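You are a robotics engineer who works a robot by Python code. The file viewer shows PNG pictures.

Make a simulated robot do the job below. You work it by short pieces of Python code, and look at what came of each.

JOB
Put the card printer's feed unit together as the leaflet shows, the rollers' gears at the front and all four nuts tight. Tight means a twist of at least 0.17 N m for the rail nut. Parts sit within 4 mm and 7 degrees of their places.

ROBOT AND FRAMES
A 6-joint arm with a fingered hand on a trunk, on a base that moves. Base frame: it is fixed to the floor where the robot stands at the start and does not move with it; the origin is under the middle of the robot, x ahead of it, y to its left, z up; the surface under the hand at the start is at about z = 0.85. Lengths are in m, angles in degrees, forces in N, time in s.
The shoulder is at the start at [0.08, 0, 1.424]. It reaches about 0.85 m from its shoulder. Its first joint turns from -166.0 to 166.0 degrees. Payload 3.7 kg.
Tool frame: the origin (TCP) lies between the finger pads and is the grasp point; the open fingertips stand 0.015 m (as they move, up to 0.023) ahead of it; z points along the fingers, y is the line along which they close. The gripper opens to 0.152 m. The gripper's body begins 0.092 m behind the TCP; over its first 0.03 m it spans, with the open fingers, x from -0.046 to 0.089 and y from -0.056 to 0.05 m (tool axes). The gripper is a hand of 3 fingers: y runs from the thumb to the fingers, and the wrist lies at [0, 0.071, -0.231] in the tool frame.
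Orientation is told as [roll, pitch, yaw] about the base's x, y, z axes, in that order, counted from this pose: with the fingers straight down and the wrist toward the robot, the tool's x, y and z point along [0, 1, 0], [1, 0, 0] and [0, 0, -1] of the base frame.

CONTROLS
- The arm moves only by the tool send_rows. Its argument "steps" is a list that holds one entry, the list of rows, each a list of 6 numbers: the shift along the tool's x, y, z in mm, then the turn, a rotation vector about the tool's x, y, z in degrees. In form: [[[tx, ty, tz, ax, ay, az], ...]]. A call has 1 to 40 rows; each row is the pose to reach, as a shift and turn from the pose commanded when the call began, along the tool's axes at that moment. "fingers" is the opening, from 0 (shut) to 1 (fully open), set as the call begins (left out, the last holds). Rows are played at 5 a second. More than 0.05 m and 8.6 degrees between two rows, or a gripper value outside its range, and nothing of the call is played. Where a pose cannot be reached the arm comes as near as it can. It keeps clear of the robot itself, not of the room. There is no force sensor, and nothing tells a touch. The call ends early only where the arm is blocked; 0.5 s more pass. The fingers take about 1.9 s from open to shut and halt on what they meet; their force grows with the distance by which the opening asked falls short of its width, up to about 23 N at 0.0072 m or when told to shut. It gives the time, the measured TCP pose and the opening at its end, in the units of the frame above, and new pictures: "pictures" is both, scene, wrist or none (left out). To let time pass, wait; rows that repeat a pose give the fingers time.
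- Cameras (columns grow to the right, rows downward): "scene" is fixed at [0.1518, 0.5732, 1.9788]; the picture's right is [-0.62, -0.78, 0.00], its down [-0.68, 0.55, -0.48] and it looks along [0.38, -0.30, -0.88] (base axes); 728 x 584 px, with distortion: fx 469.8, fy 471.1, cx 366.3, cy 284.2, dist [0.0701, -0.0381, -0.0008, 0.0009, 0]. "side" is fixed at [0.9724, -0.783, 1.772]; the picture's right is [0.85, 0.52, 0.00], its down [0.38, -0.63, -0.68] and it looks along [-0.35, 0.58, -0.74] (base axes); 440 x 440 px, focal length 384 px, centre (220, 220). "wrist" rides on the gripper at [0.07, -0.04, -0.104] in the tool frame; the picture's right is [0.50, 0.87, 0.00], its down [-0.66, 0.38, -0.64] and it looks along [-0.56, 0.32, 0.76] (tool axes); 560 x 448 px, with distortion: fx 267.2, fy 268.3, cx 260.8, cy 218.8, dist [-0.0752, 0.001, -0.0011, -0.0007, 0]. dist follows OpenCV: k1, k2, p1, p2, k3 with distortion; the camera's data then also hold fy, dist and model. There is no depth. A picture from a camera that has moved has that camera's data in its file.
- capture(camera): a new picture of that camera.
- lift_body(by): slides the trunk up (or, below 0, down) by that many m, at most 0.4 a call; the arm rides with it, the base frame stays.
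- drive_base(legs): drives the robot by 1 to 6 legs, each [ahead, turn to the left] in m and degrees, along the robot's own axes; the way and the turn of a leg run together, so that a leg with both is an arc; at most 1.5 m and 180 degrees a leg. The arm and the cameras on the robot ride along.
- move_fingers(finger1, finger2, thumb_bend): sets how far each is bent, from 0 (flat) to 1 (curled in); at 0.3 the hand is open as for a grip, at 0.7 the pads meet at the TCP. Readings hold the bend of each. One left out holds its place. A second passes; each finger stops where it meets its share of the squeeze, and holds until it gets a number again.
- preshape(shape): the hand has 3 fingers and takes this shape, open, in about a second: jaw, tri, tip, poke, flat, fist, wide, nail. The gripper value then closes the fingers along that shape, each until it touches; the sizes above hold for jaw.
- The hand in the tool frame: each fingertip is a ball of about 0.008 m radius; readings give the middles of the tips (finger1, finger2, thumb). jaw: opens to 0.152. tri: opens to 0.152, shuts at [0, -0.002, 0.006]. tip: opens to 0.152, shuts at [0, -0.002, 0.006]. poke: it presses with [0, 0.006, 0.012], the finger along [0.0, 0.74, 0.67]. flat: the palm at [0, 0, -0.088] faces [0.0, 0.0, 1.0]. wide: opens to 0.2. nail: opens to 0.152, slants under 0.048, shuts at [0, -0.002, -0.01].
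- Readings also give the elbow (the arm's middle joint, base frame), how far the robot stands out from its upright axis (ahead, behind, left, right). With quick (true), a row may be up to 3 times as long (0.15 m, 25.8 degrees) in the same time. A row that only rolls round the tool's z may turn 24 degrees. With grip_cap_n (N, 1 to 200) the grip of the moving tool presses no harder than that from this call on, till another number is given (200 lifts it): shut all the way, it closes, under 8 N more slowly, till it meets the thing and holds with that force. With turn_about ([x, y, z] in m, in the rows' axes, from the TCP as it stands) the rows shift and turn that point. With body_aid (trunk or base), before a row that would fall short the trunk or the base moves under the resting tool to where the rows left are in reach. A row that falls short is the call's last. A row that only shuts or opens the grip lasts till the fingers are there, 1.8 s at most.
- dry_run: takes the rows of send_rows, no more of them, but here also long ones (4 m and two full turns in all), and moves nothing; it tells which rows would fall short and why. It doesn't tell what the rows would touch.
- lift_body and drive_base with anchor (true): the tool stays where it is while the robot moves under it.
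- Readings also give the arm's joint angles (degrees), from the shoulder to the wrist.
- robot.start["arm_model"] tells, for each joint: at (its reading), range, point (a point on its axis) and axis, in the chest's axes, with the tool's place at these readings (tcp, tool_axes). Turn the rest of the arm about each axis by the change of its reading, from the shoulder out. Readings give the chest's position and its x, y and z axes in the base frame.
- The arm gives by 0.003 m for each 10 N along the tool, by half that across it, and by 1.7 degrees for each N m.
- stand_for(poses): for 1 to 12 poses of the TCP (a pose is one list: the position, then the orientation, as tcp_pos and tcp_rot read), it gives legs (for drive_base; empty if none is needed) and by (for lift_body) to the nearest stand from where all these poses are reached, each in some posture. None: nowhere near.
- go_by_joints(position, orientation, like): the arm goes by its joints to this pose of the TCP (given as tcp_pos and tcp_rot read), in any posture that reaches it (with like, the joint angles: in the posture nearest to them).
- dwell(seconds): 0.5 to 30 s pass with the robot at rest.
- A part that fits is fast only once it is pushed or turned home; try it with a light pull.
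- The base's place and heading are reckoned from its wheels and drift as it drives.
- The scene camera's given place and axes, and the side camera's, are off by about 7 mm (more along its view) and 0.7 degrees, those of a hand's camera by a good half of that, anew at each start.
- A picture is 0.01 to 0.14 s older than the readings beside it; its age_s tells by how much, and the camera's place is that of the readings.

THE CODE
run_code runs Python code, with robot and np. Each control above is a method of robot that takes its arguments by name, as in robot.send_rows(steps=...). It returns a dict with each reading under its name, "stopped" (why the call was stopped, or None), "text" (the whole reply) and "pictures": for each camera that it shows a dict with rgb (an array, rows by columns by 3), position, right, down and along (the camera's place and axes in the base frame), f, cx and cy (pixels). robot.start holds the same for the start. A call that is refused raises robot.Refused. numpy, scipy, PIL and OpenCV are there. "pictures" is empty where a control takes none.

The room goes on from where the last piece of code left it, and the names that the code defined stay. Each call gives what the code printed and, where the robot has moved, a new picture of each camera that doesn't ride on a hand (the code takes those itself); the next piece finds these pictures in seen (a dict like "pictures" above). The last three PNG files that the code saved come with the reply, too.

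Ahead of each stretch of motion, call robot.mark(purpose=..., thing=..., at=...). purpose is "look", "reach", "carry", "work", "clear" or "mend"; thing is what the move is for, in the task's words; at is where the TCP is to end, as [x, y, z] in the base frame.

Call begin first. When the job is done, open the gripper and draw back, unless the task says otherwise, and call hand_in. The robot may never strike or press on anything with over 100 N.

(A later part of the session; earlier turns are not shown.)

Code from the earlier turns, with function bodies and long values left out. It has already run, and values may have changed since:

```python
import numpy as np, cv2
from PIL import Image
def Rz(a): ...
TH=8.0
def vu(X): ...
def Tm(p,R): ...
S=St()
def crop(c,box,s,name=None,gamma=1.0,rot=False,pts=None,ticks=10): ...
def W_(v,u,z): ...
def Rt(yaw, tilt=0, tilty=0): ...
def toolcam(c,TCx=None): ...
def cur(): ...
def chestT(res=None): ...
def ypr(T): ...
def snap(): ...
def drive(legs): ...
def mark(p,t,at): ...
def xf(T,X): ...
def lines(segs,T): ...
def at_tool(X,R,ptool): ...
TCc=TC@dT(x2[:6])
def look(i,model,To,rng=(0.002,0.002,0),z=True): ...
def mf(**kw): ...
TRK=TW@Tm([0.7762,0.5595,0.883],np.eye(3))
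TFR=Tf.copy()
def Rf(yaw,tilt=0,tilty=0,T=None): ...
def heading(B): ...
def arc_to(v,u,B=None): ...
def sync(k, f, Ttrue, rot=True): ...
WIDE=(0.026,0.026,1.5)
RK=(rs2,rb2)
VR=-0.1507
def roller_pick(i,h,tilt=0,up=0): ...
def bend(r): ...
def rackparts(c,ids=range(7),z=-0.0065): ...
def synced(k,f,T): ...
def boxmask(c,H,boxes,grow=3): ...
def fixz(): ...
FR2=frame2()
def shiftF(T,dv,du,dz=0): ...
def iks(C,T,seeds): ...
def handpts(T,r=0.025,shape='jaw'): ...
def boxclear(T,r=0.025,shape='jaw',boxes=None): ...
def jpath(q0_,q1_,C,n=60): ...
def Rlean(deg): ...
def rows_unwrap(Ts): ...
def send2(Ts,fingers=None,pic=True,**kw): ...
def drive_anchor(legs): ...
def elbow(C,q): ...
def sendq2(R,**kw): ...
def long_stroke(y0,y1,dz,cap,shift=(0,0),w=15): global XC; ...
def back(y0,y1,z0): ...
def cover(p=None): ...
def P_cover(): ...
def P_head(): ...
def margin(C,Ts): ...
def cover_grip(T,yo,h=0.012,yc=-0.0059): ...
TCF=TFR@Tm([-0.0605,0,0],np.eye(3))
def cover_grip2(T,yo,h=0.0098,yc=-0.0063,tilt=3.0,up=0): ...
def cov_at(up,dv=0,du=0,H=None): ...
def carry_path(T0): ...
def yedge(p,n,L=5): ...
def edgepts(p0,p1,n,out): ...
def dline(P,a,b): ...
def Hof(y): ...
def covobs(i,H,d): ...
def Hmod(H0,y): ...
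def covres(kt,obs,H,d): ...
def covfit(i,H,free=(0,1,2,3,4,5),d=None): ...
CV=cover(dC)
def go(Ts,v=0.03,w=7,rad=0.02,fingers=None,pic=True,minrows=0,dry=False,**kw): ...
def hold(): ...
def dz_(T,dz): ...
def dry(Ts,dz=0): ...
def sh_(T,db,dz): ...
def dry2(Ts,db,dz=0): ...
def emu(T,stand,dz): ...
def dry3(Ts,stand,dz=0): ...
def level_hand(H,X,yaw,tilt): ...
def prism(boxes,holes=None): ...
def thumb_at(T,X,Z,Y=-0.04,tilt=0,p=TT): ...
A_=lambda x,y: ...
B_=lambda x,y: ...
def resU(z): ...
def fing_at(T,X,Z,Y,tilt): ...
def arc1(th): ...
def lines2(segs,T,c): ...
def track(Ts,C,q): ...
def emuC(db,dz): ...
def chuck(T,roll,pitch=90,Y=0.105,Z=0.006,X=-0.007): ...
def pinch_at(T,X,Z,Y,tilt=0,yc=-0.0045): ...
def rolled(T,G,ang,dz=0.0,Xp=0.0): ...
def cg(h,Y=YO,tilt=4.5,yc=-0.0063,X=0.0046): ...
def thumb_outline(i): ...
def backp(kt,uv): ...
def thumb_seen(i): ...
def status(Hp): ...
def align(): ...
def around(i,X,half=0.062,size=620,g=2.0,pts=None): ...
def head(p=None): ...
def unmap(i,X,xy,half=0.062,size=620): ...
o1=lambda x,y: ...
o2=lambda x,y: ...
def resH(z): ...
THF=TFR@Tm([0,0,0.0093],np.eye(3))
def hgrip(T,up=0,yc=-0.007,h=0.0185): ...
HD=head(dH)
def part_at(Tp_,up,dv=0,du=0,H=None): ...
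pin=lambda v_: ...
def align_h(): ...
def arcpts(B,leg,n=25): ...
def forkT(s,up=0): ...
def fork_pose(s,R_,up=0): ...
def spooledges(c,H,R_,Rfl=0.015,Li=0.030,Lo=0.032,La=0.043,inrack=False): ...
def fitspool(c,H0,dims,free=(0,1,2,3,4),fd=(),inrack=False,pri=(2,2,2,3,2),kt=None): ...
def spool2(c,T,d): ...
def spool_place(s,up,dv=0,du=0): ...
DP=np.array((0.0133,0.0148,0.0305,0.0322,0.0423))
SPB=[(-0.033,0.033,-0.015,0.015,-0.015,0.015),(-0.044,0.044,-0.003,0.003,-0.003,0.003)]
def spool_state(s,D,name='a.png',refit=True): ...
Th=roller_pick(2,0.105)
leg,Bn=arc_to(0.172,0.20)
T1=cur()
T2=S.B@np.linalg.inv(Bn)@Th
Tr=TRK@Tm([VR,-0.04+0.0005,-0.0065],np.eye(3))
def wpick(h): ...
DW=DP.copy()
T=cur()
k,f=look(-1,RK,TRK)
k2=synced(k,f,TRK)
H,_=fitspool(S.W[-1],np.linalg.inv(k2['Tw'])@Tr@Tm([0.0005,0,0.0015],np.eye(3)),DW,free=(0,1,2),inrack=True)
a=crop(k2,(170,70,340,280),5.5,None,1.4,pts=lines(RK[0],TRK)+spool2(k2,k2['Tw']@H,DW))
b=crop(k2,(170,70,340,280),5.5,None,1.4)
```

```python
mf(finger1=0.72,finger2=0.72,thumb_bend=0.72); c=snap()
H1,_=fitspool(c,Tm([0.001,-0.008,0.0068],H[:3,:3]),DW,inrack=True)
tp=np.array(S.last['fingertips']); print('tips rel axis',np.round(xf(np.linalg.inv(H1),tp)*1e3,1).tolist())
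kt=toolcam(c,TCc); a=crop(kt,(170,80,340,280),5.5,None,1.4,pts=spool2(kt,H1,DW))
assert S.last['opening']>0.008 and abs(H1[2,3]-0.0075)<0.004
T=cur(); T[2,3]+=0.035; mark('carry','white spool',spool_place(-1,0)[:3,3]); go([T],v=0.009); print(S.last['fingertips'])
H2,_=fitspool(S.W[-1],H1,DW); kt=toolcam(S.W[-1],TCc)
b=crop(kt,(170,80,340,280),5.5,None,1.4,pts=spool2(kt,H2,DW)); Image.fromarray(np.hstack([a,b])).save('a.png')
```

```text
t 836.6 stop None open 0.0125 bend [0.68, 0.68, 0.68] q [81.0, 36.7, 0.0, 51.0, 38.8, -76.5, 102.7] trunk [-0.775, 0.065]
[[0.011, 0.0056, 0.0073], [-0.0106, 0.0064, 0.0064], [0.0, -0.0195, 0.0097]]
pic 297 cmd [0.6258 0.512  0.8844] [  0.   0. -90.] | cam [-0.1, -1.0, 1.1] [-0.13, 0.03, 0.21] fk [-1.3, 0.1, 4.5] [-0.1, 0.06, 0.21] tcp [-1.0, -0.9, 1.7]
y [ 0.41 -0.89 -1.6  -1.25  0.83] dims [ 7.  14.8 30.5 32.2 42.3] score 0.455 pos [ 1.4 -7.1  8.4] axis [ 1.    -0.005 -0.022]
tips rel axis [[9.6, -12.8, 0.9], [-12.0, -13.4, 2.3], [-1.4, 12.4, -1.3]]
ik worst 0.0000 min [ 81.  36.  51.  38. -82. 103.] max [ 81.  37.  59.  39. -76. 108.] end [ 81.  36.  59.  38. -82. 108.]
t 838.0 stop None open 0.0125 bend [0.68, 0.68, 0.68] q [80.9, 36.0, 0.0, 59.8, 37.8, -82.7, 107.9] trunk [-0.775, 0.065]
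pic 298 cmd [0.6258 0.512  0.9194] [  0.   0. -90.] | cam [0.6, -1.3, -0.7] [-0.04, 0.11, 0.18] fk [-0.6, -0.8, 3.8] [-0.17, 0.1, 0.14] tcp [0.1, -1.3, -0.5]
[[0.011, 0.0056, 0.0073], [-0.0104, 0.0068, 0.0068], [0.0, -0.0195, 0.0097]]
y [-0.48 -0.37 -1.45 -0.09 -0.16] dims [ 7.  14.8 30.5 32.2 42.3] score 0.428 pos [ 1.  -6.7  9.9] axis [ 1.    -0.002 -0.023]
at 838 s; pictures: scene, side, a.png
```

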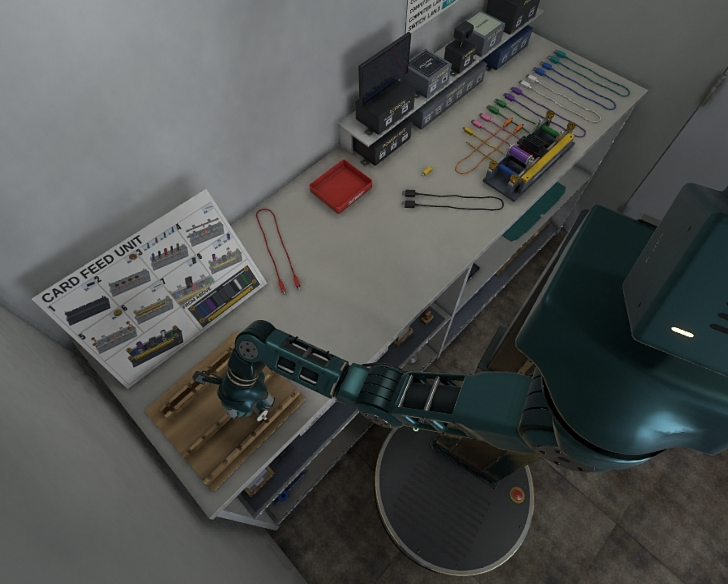

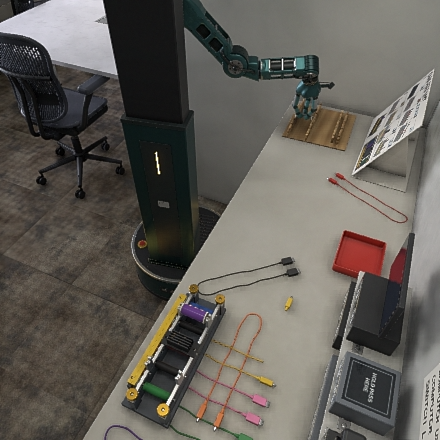

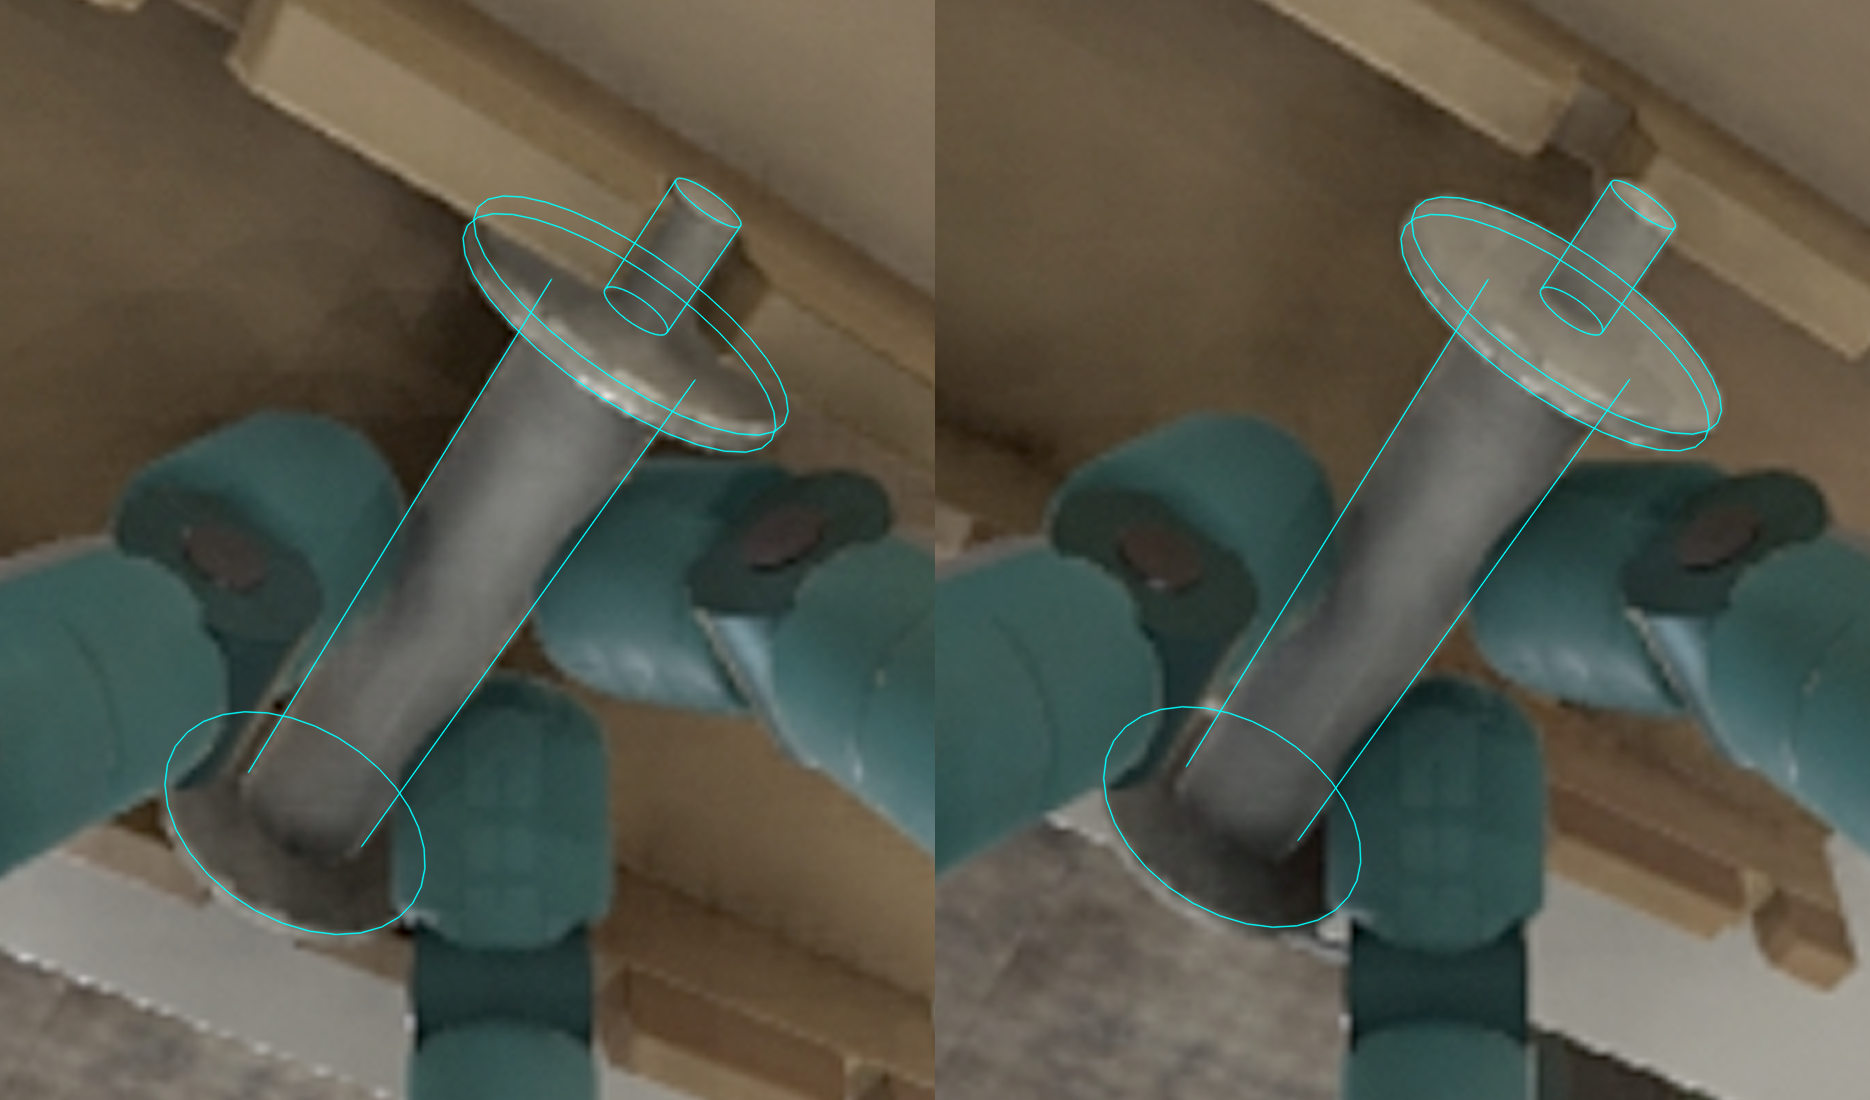

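```python
S.H=Tm([0.0011,-0.0074,0.0074],S.Hin[:3,:3]@Rz(0.2))
print(vu(S.B[:3,3]),heading(S.B)-TH,ypr(spool_place(-1,0)),vu(spool_place(-1,0)[:3,3]))
for v in (0.08,0.10,0.12):
  for u in (-0.70,-0.74,-0.78):
    leg,Bn=arc_to(v,u); vm=max(vu(b[:3,3])[0] for b in arcpts(S.B,leg))
    m,Q=margin(Bn@Tm([0,0,S.zc],np.eye(3)),[spool_place(-1,0.05),spool_place(-1,0)])
    T2=S.B@np.linalg.inv(Bn)@spool_place(-1,0.05)
    print(v,u,np.round(leg,2),'h',round(heading(Bn)-TH),'vmax',round(vm,3),'m',round(m,1),Q,'pre',vu(T2[:3,3]),ypr(T2))
```

```text
[0.1723 0.2049 0.    ] 99.51040001100824 [ -0.11  -0.02 -91.34] [ 0.6059 -0.6584  0.9441]
0.08 -0.7 [ -0.92 -30.66] h 69 vmax 0.196 m 14.6 [[81, 40, 67, 42, -110, 94], [81, 39, 58, 40, -103, 87]] pre [0.6034 0.5089 0.9941] [ -0.11  -0.02 -60.68]
0.08 -0.74 [ -0.96 -30.17] h 69 vmax 0.197 m 20.7 [[77, 39, 70, 42, -108, 98], [77, 38, 61, 41, -101, 91]] pre [0.5859 0.5398 0.9941] [ -0.11  -0.02 -61.17]
0.08 -0.78 [ -1.   -29.72] h 70 vmax 0.199 m 28.2 [[73, 38, 71, 42, -106, 102], [73, 37, 62, 40, -98, 95]] pre [0.5687 0.5713 0.9941] [ -0.11  -0.02 -61.62]
0.1 -0.7 [ -0.92 -28.15] h 71 vmax 0.198 m 7.2 [[84, 37, 74, 43, -113, 96], [84, 36, 65, 41, -105, 89]] pre [0.5987 0.4803 0.9941] [ -0.11  -0.02 -63.19]
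0.1 -0.74 [ -0.96 -27.77] h 72 vmax 0.199 m 13.7 [[79, 36, 76, 43, -110, 100], [79, 34, 68, 41, -103, 93]] pre [0.5819 0.5128 0.9941] [ -0.11  -0.02 -63.58]
0.1 -0.78 [ -1.   -27.41] h 72 vmax 0.201 m 21.4 [[75, 35, 77, 42, -108, 104], [75, 34, 69, 41, -101, 97]] pre [0.5654 0.5458 0.9941] [ -0.11  -0.02 -63.93]
0.12 -0.7 [ -0.91 -25.63] h 74 vmax 0.2 m 0.5 [[87, 34, 79, 44, -115, 97], [87, 32, 71, 41, -108, 90]] pre [0.5924 0.4526 0.9941] [ -0.11  -0.02 -65.71]
0.12 -0.74 [ -0.95 -25.35] h 74 vmax 0.202 m 7.4 [[82, 33, 81, 44, -113, 101], [82, 31, 74, 41, -105, 94]] pre [0.5764 0.4867 0.9941] [ -0.11  -0.02 -65.99]
0.12 -0.78 [ -0.99 -25.1 ] h 74 vmax 0.204 m 15.4 [[78, 32, 82, 43, -110, 105], [78, 30, 75, 41, -103, 98]] pre [0.5607 0.5211 0.9941] [ -0.11  -0.02 -66.25]
at 838 s; pictures: none, as the robot has not moved
```

```python
leg,Bn=arc_to(0.085,-0.75); Th=spool_place(-1,0.05); T2=S.B@np.linalg.inv(Bn)@Th
T1=cur(); T1[2,3]+=0.04
mark('carry','white spool',spool_place(-1,0)[:3,3]); go([T1,T2],v=0.028,w=6,rad=0.04,pic=False)
drive([leg]); c=snap()
boxmask(c,S.H,SPB)
k,f=look(-1,FR2,TFR,WIDE); k2=synced(k,f,TFR); crop(k2,(0,0,560,448),2.5,'a.png',1.5,pts=lines2(FR2[0],TFR,k2)+spool2(k2,k2['Tw']@S.H,DW))
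print(S.last['fingertips'])
```

```text
ik worst 0.0000 min [  76.   36.   62.   38. -108.   99.] max [ 81.  38.  72.  42. -84. 111.] end [  76.   38.   72.   42. -108.   99.]
t 839.9 stop None open 0.0125 bend [0.68, 0.68, 0.68] q [76.4, 37.7, 0.0, 72.8, 42.4, -108.6, 99.8] trunk [-0.775, 0.065]
t 844.7 stop None open 0.0125 bend [0.68, 0.68, 0.68] q [76.4, 37.8, 0.0, 72.6, 42.4, -108.5, 99.8] trunk [-0.775, 0.065]
base [ 0.0814 -0.7475  0.    ] 70.84 [0.163, -0.7007, 81.2]
pic 299 cmd [ 0.6009 -0.6487  0.9941] [ -0.11  -0.02 -90.55] | cam [0.6, -0.2, 0.0] [-0.21, -0.05, -0.13] fk [-0.7, -0.2, 3.2] [-0.24, -0.01, -0.12] tcp [0.0, -1.6, 0.4]
fit 0.461 median 0.222 dv,du mm [-12.4   1.9] yaw 0.21 dz [3.1] n [568]
[[0.011, 0.0056, 0.0073], [-0.0104, 0.0068, 0.0068], [0.0, -0.0195, 0.0097]]
at 845 s; pictures: scene, side, a.png
```

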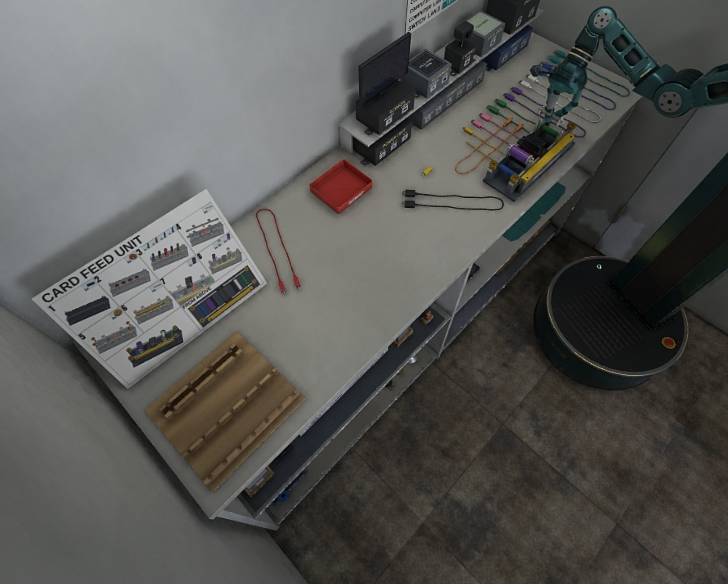

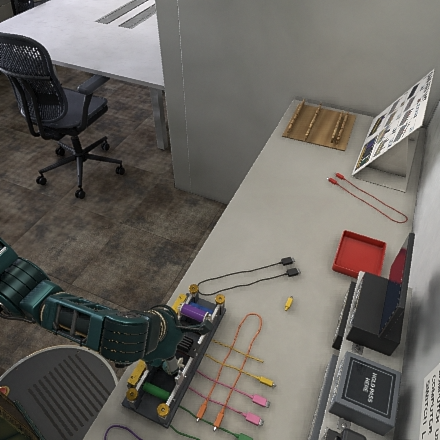

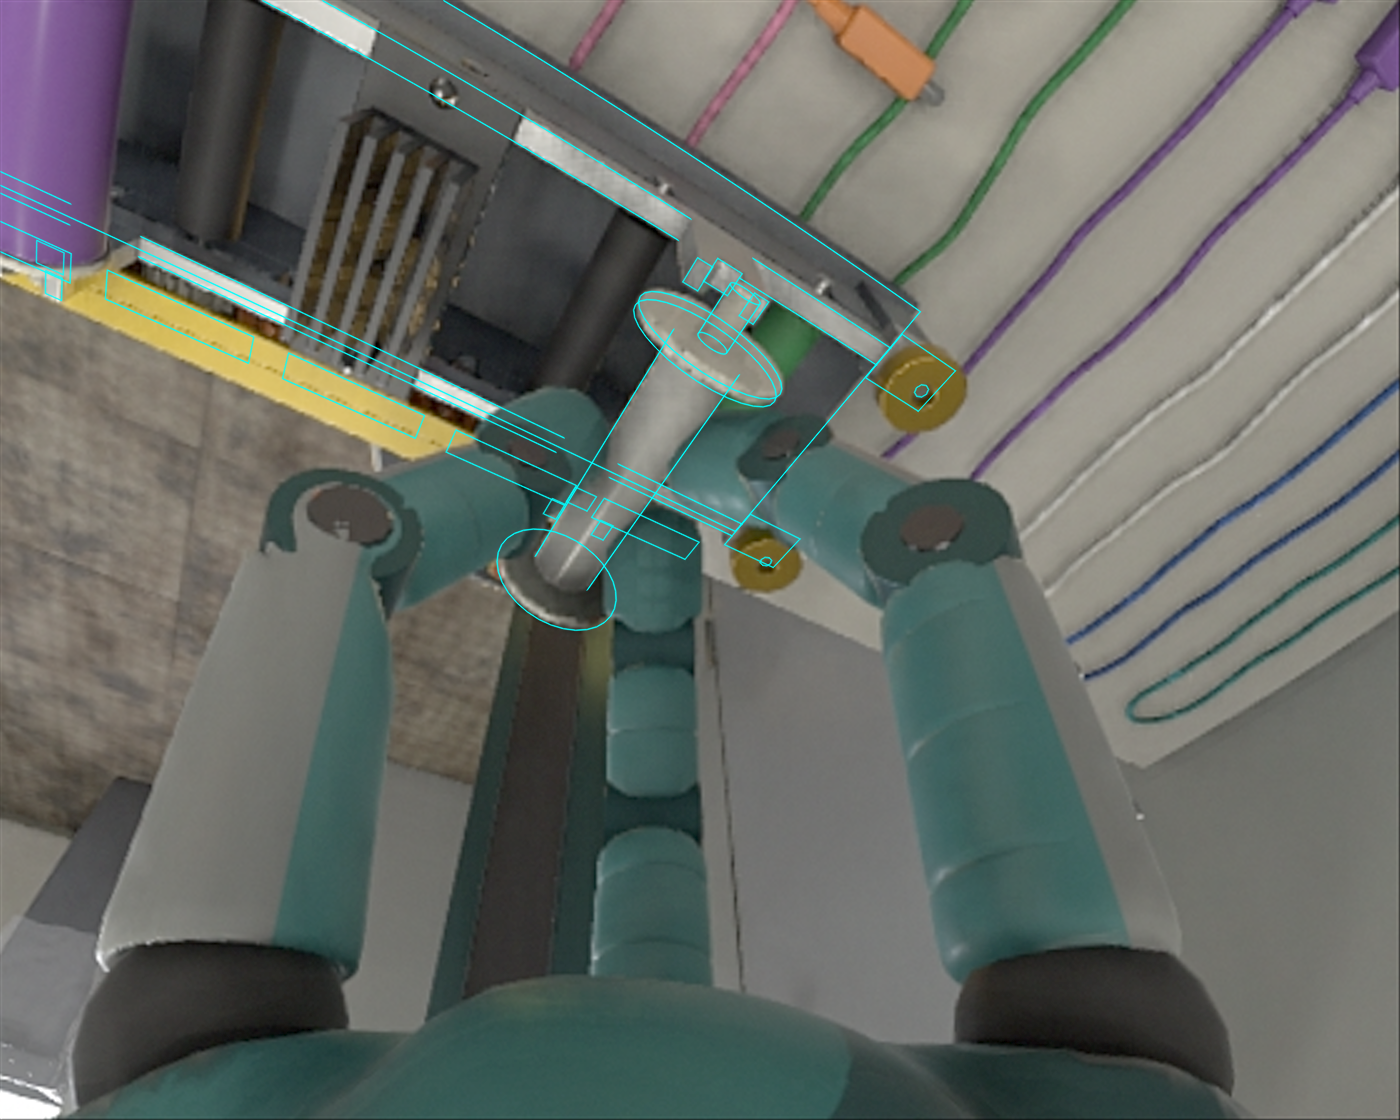

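```python
sync(k,f,TFR)
go([spool_place(-1,0.036),spool_place(-1,0.024)],v=0.012,w=4,rad=0.008)
k,f,H=spool_state(-1,DW)
```

```text
base [ 0.0933 -0.7477  0.    ] 70.63 object seen higher by mm 3.1
sync shift mm [-0.  -0.1 -2.1] [-0.22 -0.03 -0.13]
ik worst 0.0000 min [  77.   36.   70.   42. -108.   97.] max [  77.   37.   72.   42. -106.   99.] end [  77.   36.   70.   42. -106.   97.]
t 846.0 stop None open 0.0125 bend [0.68, 0.68, 0.68] q [77.4, 35.5, 0.0, 71.6, 41.7, -106.4, 97.2] trunk [-0.775, 0.065]
pic 300 cmd [ 0.6059 -0.6584  0.9681] [ -0.11  -0.02 -91.34] | cam [0.0, 1.1, 1.1] [-0.11, 0.11, 0.01] fk [-1.2, 0.1, 4.9] [-0.17, 0.07, -0.1] tcp [-1.0, 1.2, 1.7]
fit 0.513 median 0.295 dv,du mm [-0.5 -0.5] yaw 0.06 dz [2.6] n [479]
y [ 0.57  0.09 -0.42 -0.44 -0.35] dims [ 7.  14.8 30.5 32.2 42.3] score 0.544 pos [ 1.7 -7.5  7.8] axis [ 1.     0.003 -0.01 ]
spool rel seat [ 0.   0.2 23.4] ends [[38.0, 0.2, 23.5], [-38.0, 0.3, 23.3]]
spool rel seat [ 0.6  0.3 23. ] ends [[38.6, 0.0, 23.3], [-37.4, 0.6, 22.6]]
at 846 s; pictures: scene, side, a.png
```

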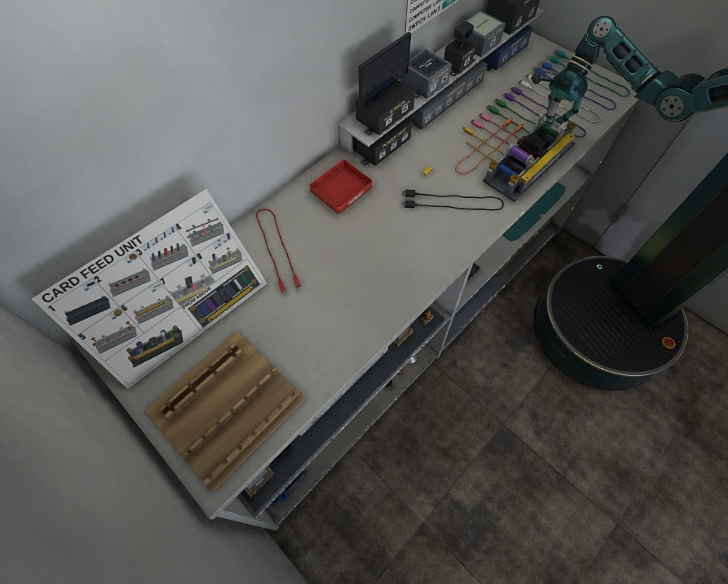

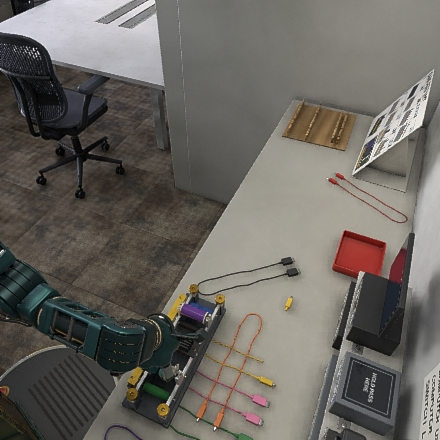

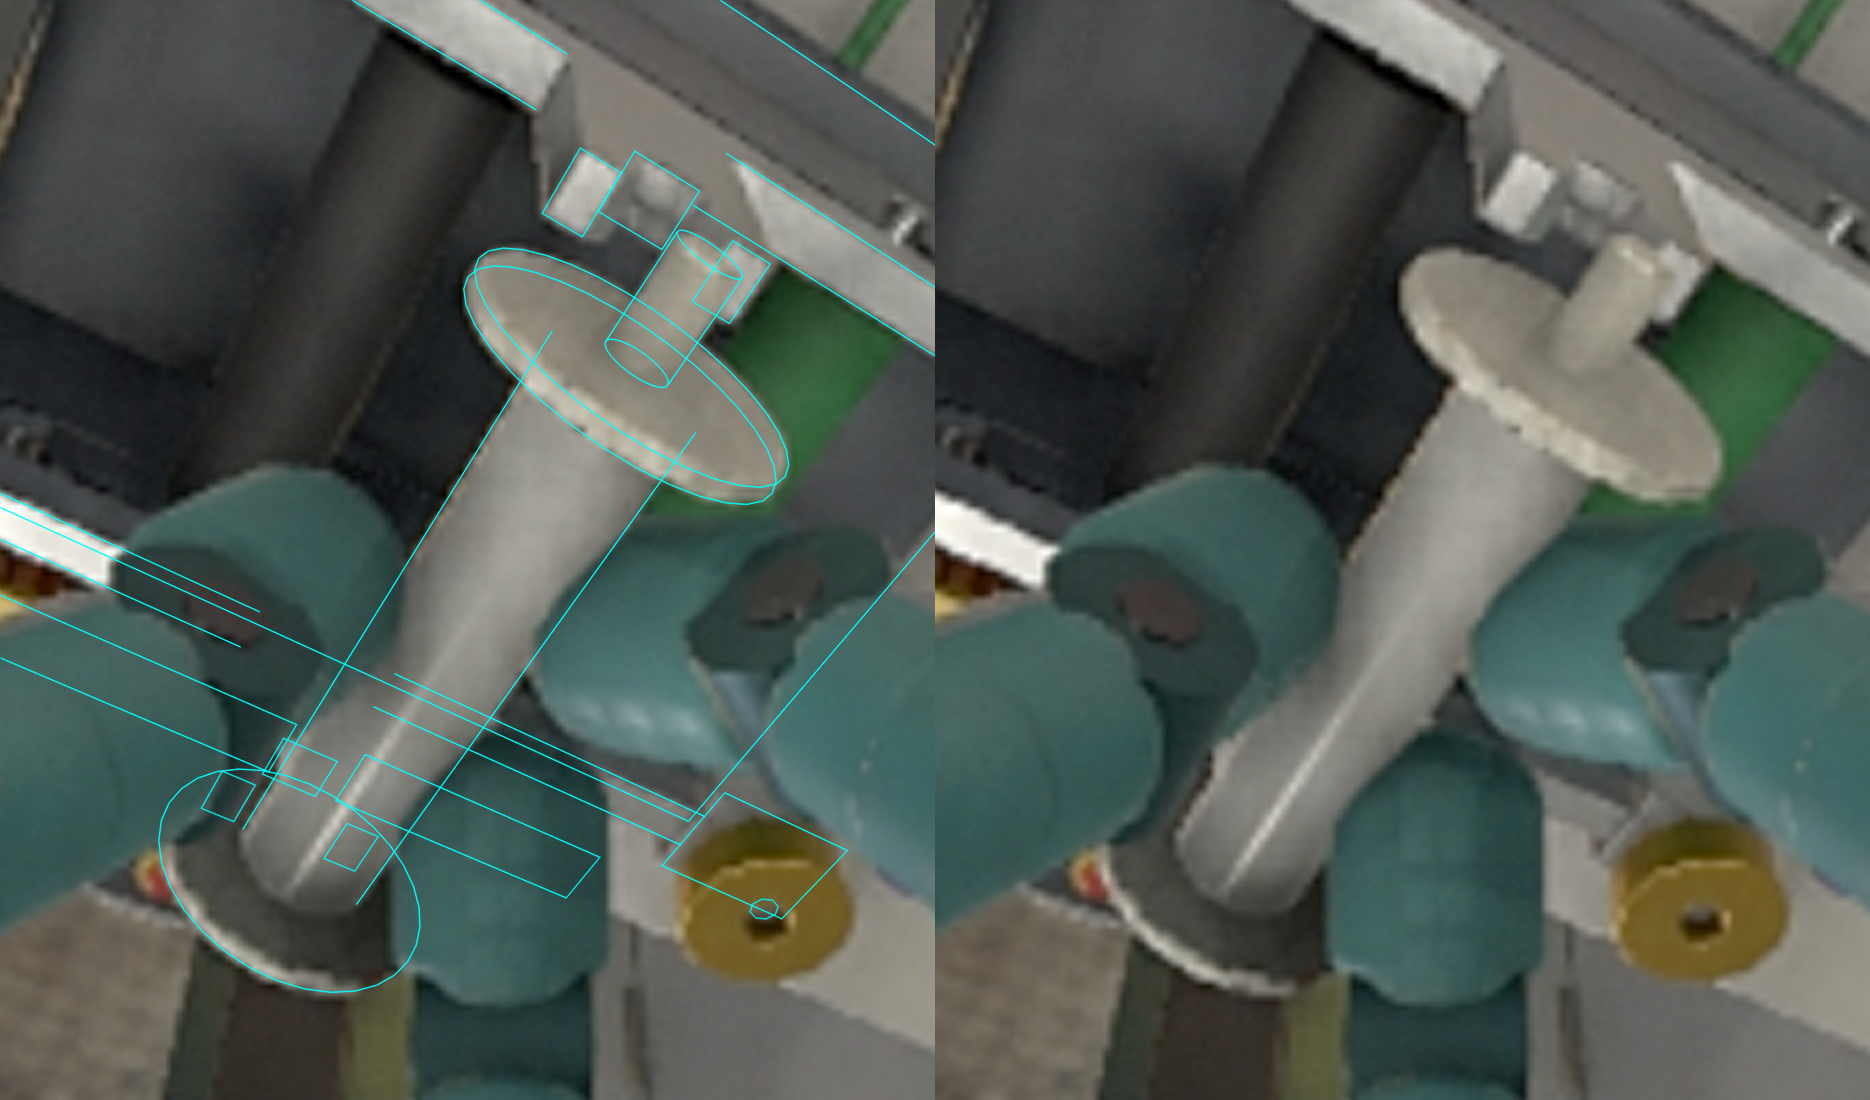

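```python
S.H=Tm([0.0015,-0.0075,0.0076],S.H[:3,:3])
go([shiftF(cur(),-0.0004,-0.0003,-0.012),shiftF(cur(),-0.0004,-0.0003,-0.0226)],v=0.0055)
k,f,H=spool_state(-1,DW); print(S.last['fingertips'])
```

```text
ik worst 0.0000 min [  77.   35.   67.   41. -105.   93.] max [  77.   35.   70.   42. -102.   96.] end [  77.   35.   67.   41. -102.   93.]
t 847.3 stop None open 0.0124 bend [0.68, 0.68, 0.68] q [77.4, 35.0, 0.0, 67.8, 41.0, -103.2, 94.3] trunk [-0.775, 0.065]
pic 301 cmd [ 0.6055 -0.6587  0.9455] [ -0.11  -0.02 -91.34] | cam [0.7, -0.5, 0.6] [-0.01, 0.1, -0.01] fk [-0.6, -0.2, 5.9] [-0.12, 0.04, -0.09] tcp [-0.6, -0.2, 1.8]
fit 0.481 median 0.269 dv,du mm [-0.1 -1.5] yaw 0.09 dz [1.8] n [442]
y [-0.19 -0.2  -0.51 -0.46  0.05] dims [ 7.  14.8 30.5 32.2 42.3] score 0.51 pos [ 1.3 -7.3  8.1] axis [ 1.    -0.004 -0.01 ]
spool rel seat [0.3 1.3 1.6] ends [[38.3, 1.2, 1.6], [-37.7, 1.4, 1.5]]
spool rel seat [0.1 1.1 1. ] ends [[38.1, 1.0, 1.4], [-37.9, 1.2, 0.7]]
[[0.0101, 0.0059, 0.0065], [-0.0104, 0.0068, 0.0068], [0.0, -0.0195, 0.0097]]
at 847 s; pictures: scene, side, a.png
```

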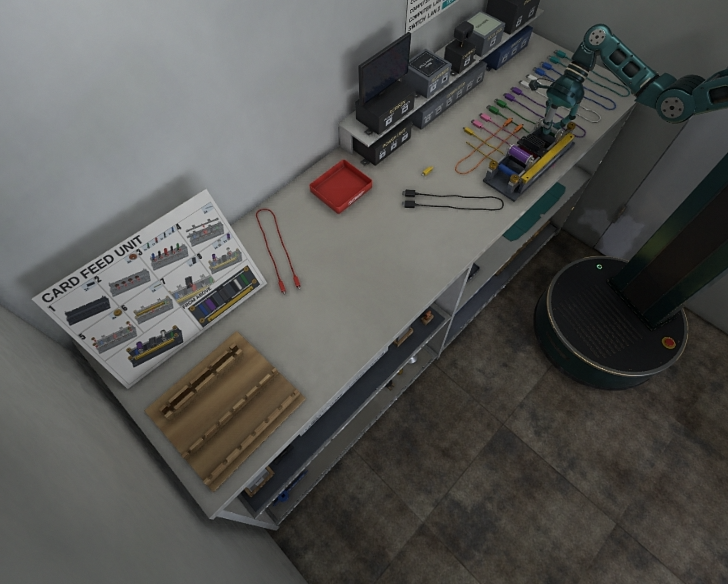

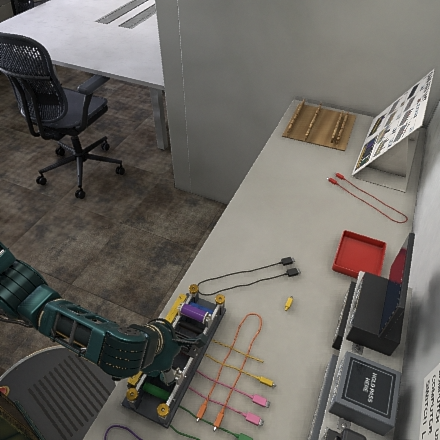

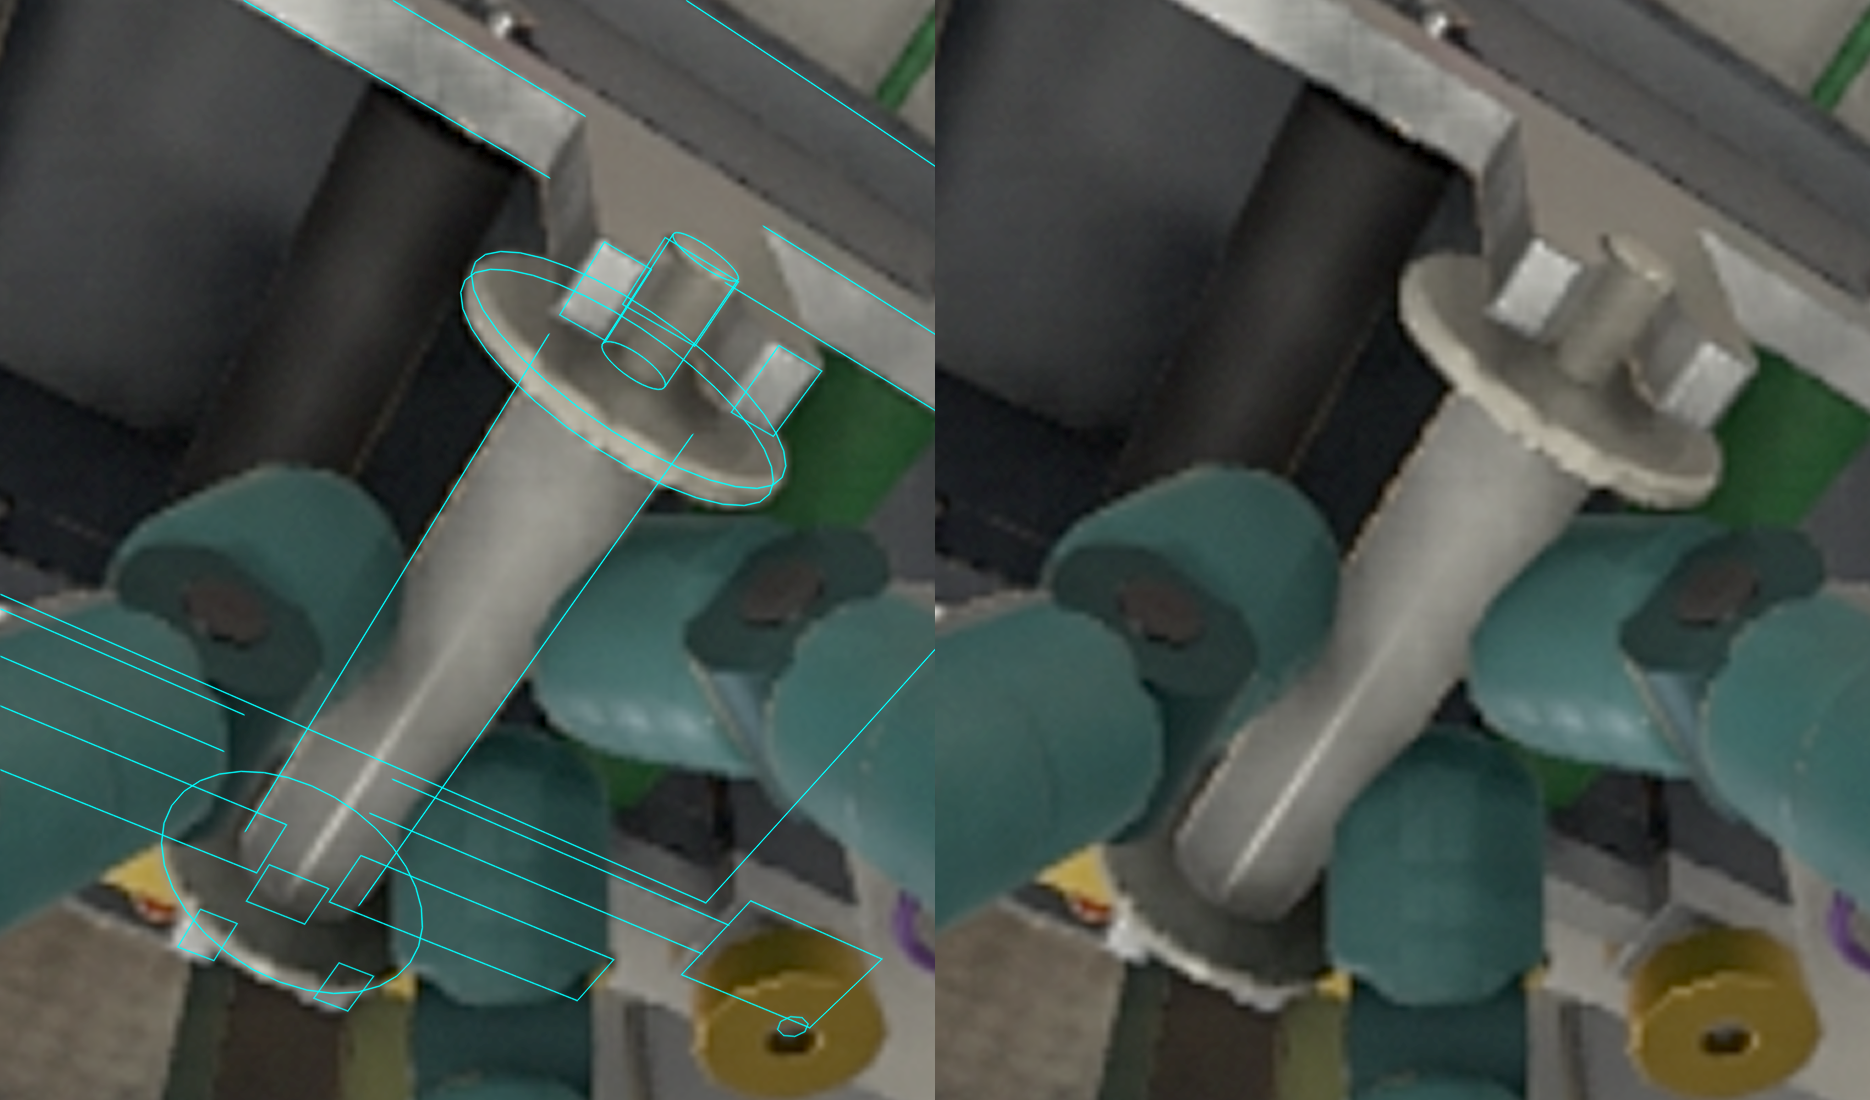

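```python
mark('clear','white spool',cur()[:3,3]+[0,0,0.04])
mf(finger1=bend(0.0195),finger2=bend(0.0195),thumb_bend=bend(0.027)); c=snap()
boxmask(c,S.H,SPB); k,f=look(-1,FR2,TFR); k2=synced(k,f,TFR)
Hs=np.linalg.inv(k2['Tw'])@forkT(-1)
H,_=fitspool({a:b for a,b in c.items() if a!='extra'},Hs,DW,pri=(2,2,2,2,1.5))
a=crop(k2,(170,70,340,280),5.5,None,1.4,pts=lines2(FR2[0],TFR,k2)+spool2(k2,forkT(-1),DW)); b=crop(k2,(170,70,340,280),5.5,None,1.4)
Image.fromarray(np.hstack([a,b])).save('a.png')
T1=cur(); T1[2,3]+=0.035
for (v,u,z,yaw,tl,ty) in [(0.66,-0.60,1.05,-115,0,0),(0.66,-0.60,1.08,-115,0,0),(0.64,-0.58,1.08,-120,0,10),(0.64,-0.58,1.08,-120,0,-10),(0.64,-0.58,1.10,-120,0,0),(0.66,-0.58,1.10,-120,0,0)]:
    print((v,u,z,yaw,tl,ty),margin(chestT(),[Tm(W_(v,u,z),Rt(yaw,tl,ty))]))
```

```text
t 848.5 stop None open 0.0279 bend [0.63, 0.63, 0.6] q [77.4, 34.9, 0.0, 67.8, 41.0, -103.1, 94.2] trunk [-0.775, 0.065]
[[0.0178, 0.01, 0.0062], [-0.0179, 0.0107, 0.0061], [0.0001, -0.0277, 0.0073]]
pic 302 cmd [ 0.6055 -0.6587  0.9455] [ -0.11  -0.02 -91.34] | cam [0.5, -0.7, 0.9] [-0.1, 0.1, -0.03] fk [-0.5, 0.1, 5.1] [-0.15, 0.01, -0.08] tcp [0.4, 0.3, 1.7]
fit 0.462 median 0.272 dv,du mm [-0.1 -1.3] yaw 0.03 dz [3.] n [430]
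y [-0.12  0.24  0.62 -0.63  0.12] dims [ 7.  14.8 30.5 32.2 42.3] score 0.598 pos [ 1.1 -6.7  7.2] axis [ 1.    -0.007 -0.011]
(0.66, -0.6, 1.05, -115, 0, 0) (np.float64(43.86623079345148), [[70, 44, 73, 35, -95, 126]])
(0.66, -0.6, 1.08, -115, 0, 0) (np.float64(41.078666733815936), [[70, 46, 76, 36, -99, 129]])
(0.64, -0.58, 1.08, -120, 0, 10) (np.float64(36.10351111698574), [[64, 36, 94, 26, -97, 134]])
(0.64, -0.58, 1.08, -120, 0, -10) (np.float64(31.5074372240301), [[69, 47, 72, 39, -100, 138]])
(0.64, -0.58, 1.1, -120, 0, 0) (np.float64(31.476474735354884), [[67, 43, 85, 33, -102, 139]])
(0.66, -0.58, 1.1, -120, 0, 0) (np.float64(33.570533202416385), [[67, 47, 79, 33, -99, 136]])
at 849 s; pictures: scene, side, a.png
```

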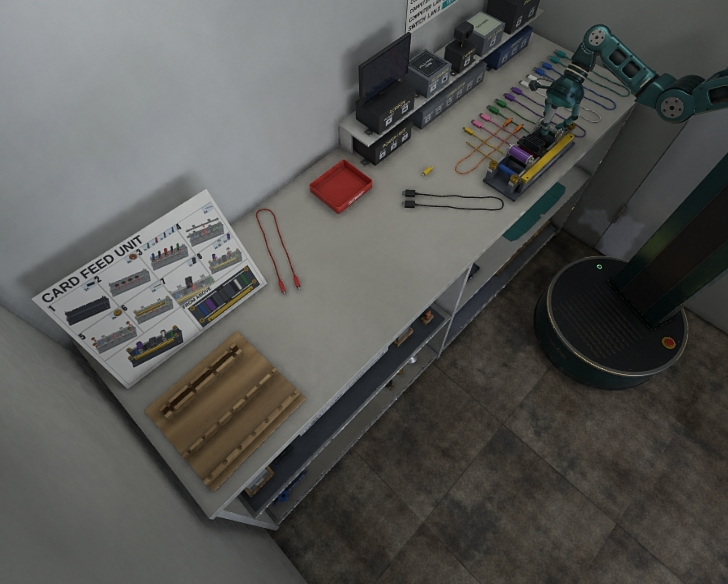

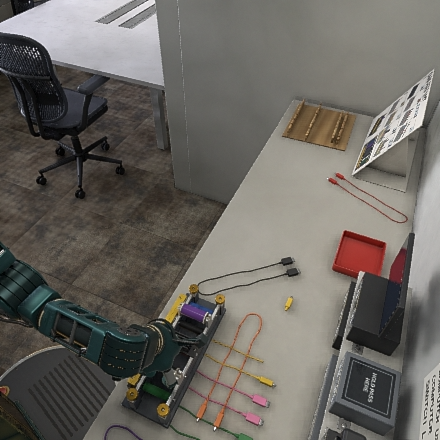

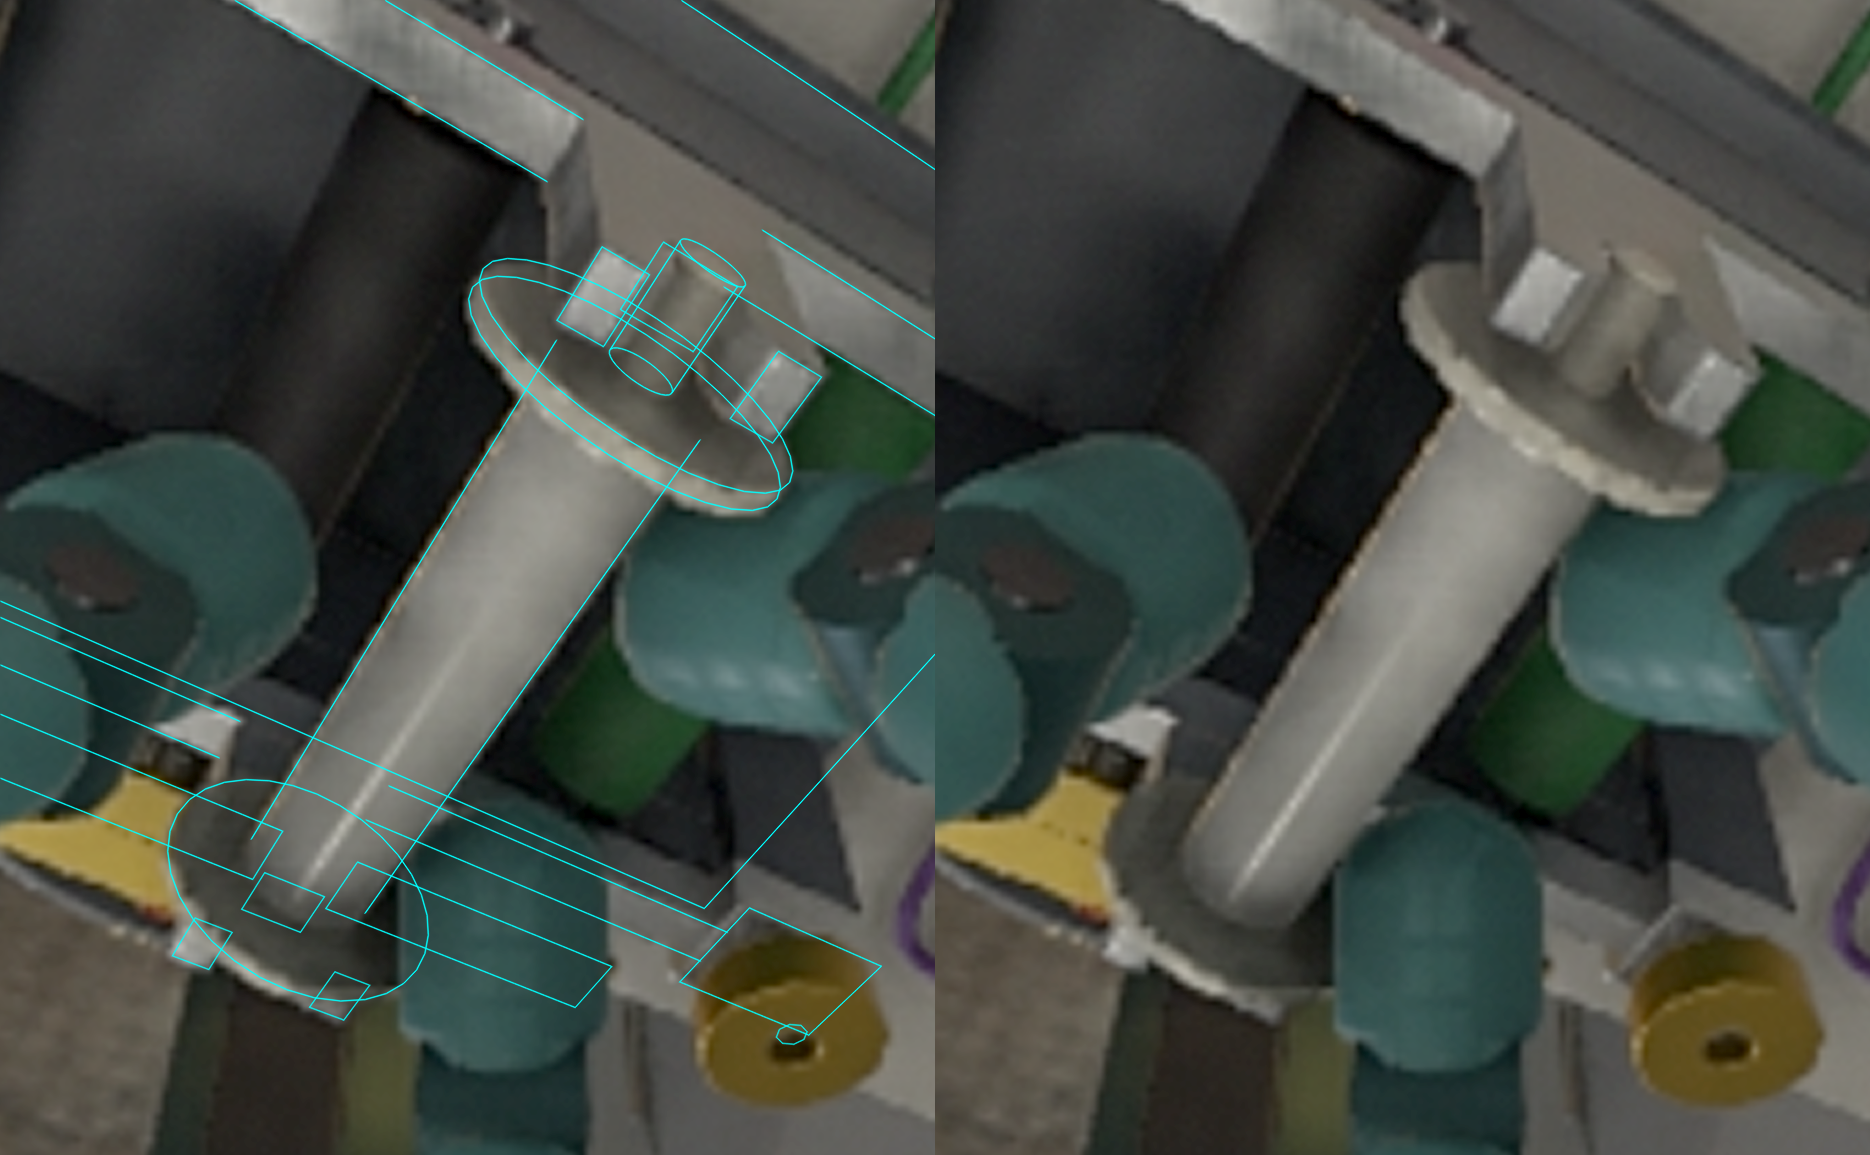

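```python
Tend=Tm(W_(0.61,-0.585,1.085),Rt(-119)); print(margin(chestT(),[Tend]))
T1=cur(); T1[2,3]+=0.04
mark('clear','white spool',Tend[:3,3])
go([T1],v=0.016,pic=False)
go([Tend],v=0.02,w=5,fingers=1.0)
k,f=look(-1,FR2,TFR,(0.005,0.005,0.5)); k2=synced(k,f,TFR)
crop(k2,(0,0,560,448),3,'a.png',1.5)
crop(k2,(90,20,430,240),5.5,'b.png',1.6)
crop(k2,(90,20,430,240),5.5,'c.png',1.6,pts=spool2(k2,forkT(1),DP)+spool2(k2,forkT(-1),DW)+lines(HD[0] if isinstance(HD,tuple) else HD,THF)+lines(CV[0] if isinstance(CV,tuple) else CV,TCF));
```

```text
(np.float64(31.060181756005335), [[67, 38, 93, 34, -104, 139]])
ik worst 0.0000 min [  77.   35.   68.   41. -108.   94.] max [  77.   36.   73.   42. -103.   99.] end [  77.   36.   73.   42. -108.   99.]
t 849.7 stop None open 0.0273 bend [0.63, 0.63, 0.6] q [77.4, 36.2, 0.0, 74.3, 42.4, -108.8, 99.5] trunk [-0.775, 0.065]
ik worst 0.0000 min [  67.   36.   75.   34. -108.  102.] max [  77.   38.   93.   42. -104.  139.] end [  67.   38.   93.   34. -104.  139.]
t 851.6 stop None open 0.1512 bend [0.3, 0.3, 0.3] q [67.6, 38.4, 0.0, 93.6, 34.5, -105.1, 139.5] trunk [-0.775, 0.065]
pic 303 cmd [ 0.61  -0.585  1.085] [   0.    0. -119.] | cam [0.1, -0.6, 1.5] [0.27, -0.0, -0.03] fk [-0.5, -0.3, 5.6] [0.22, -0.08, -0.02] tcp [-0.9, -0.4, 2.5]
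fit 0.479 median 0.302 dv,du mm [-0.7 -1.5] yaw 0.09 dz [1.6] n [1211]
at 852 s; pictures: scene, side, a.png, b.png, c.png
```

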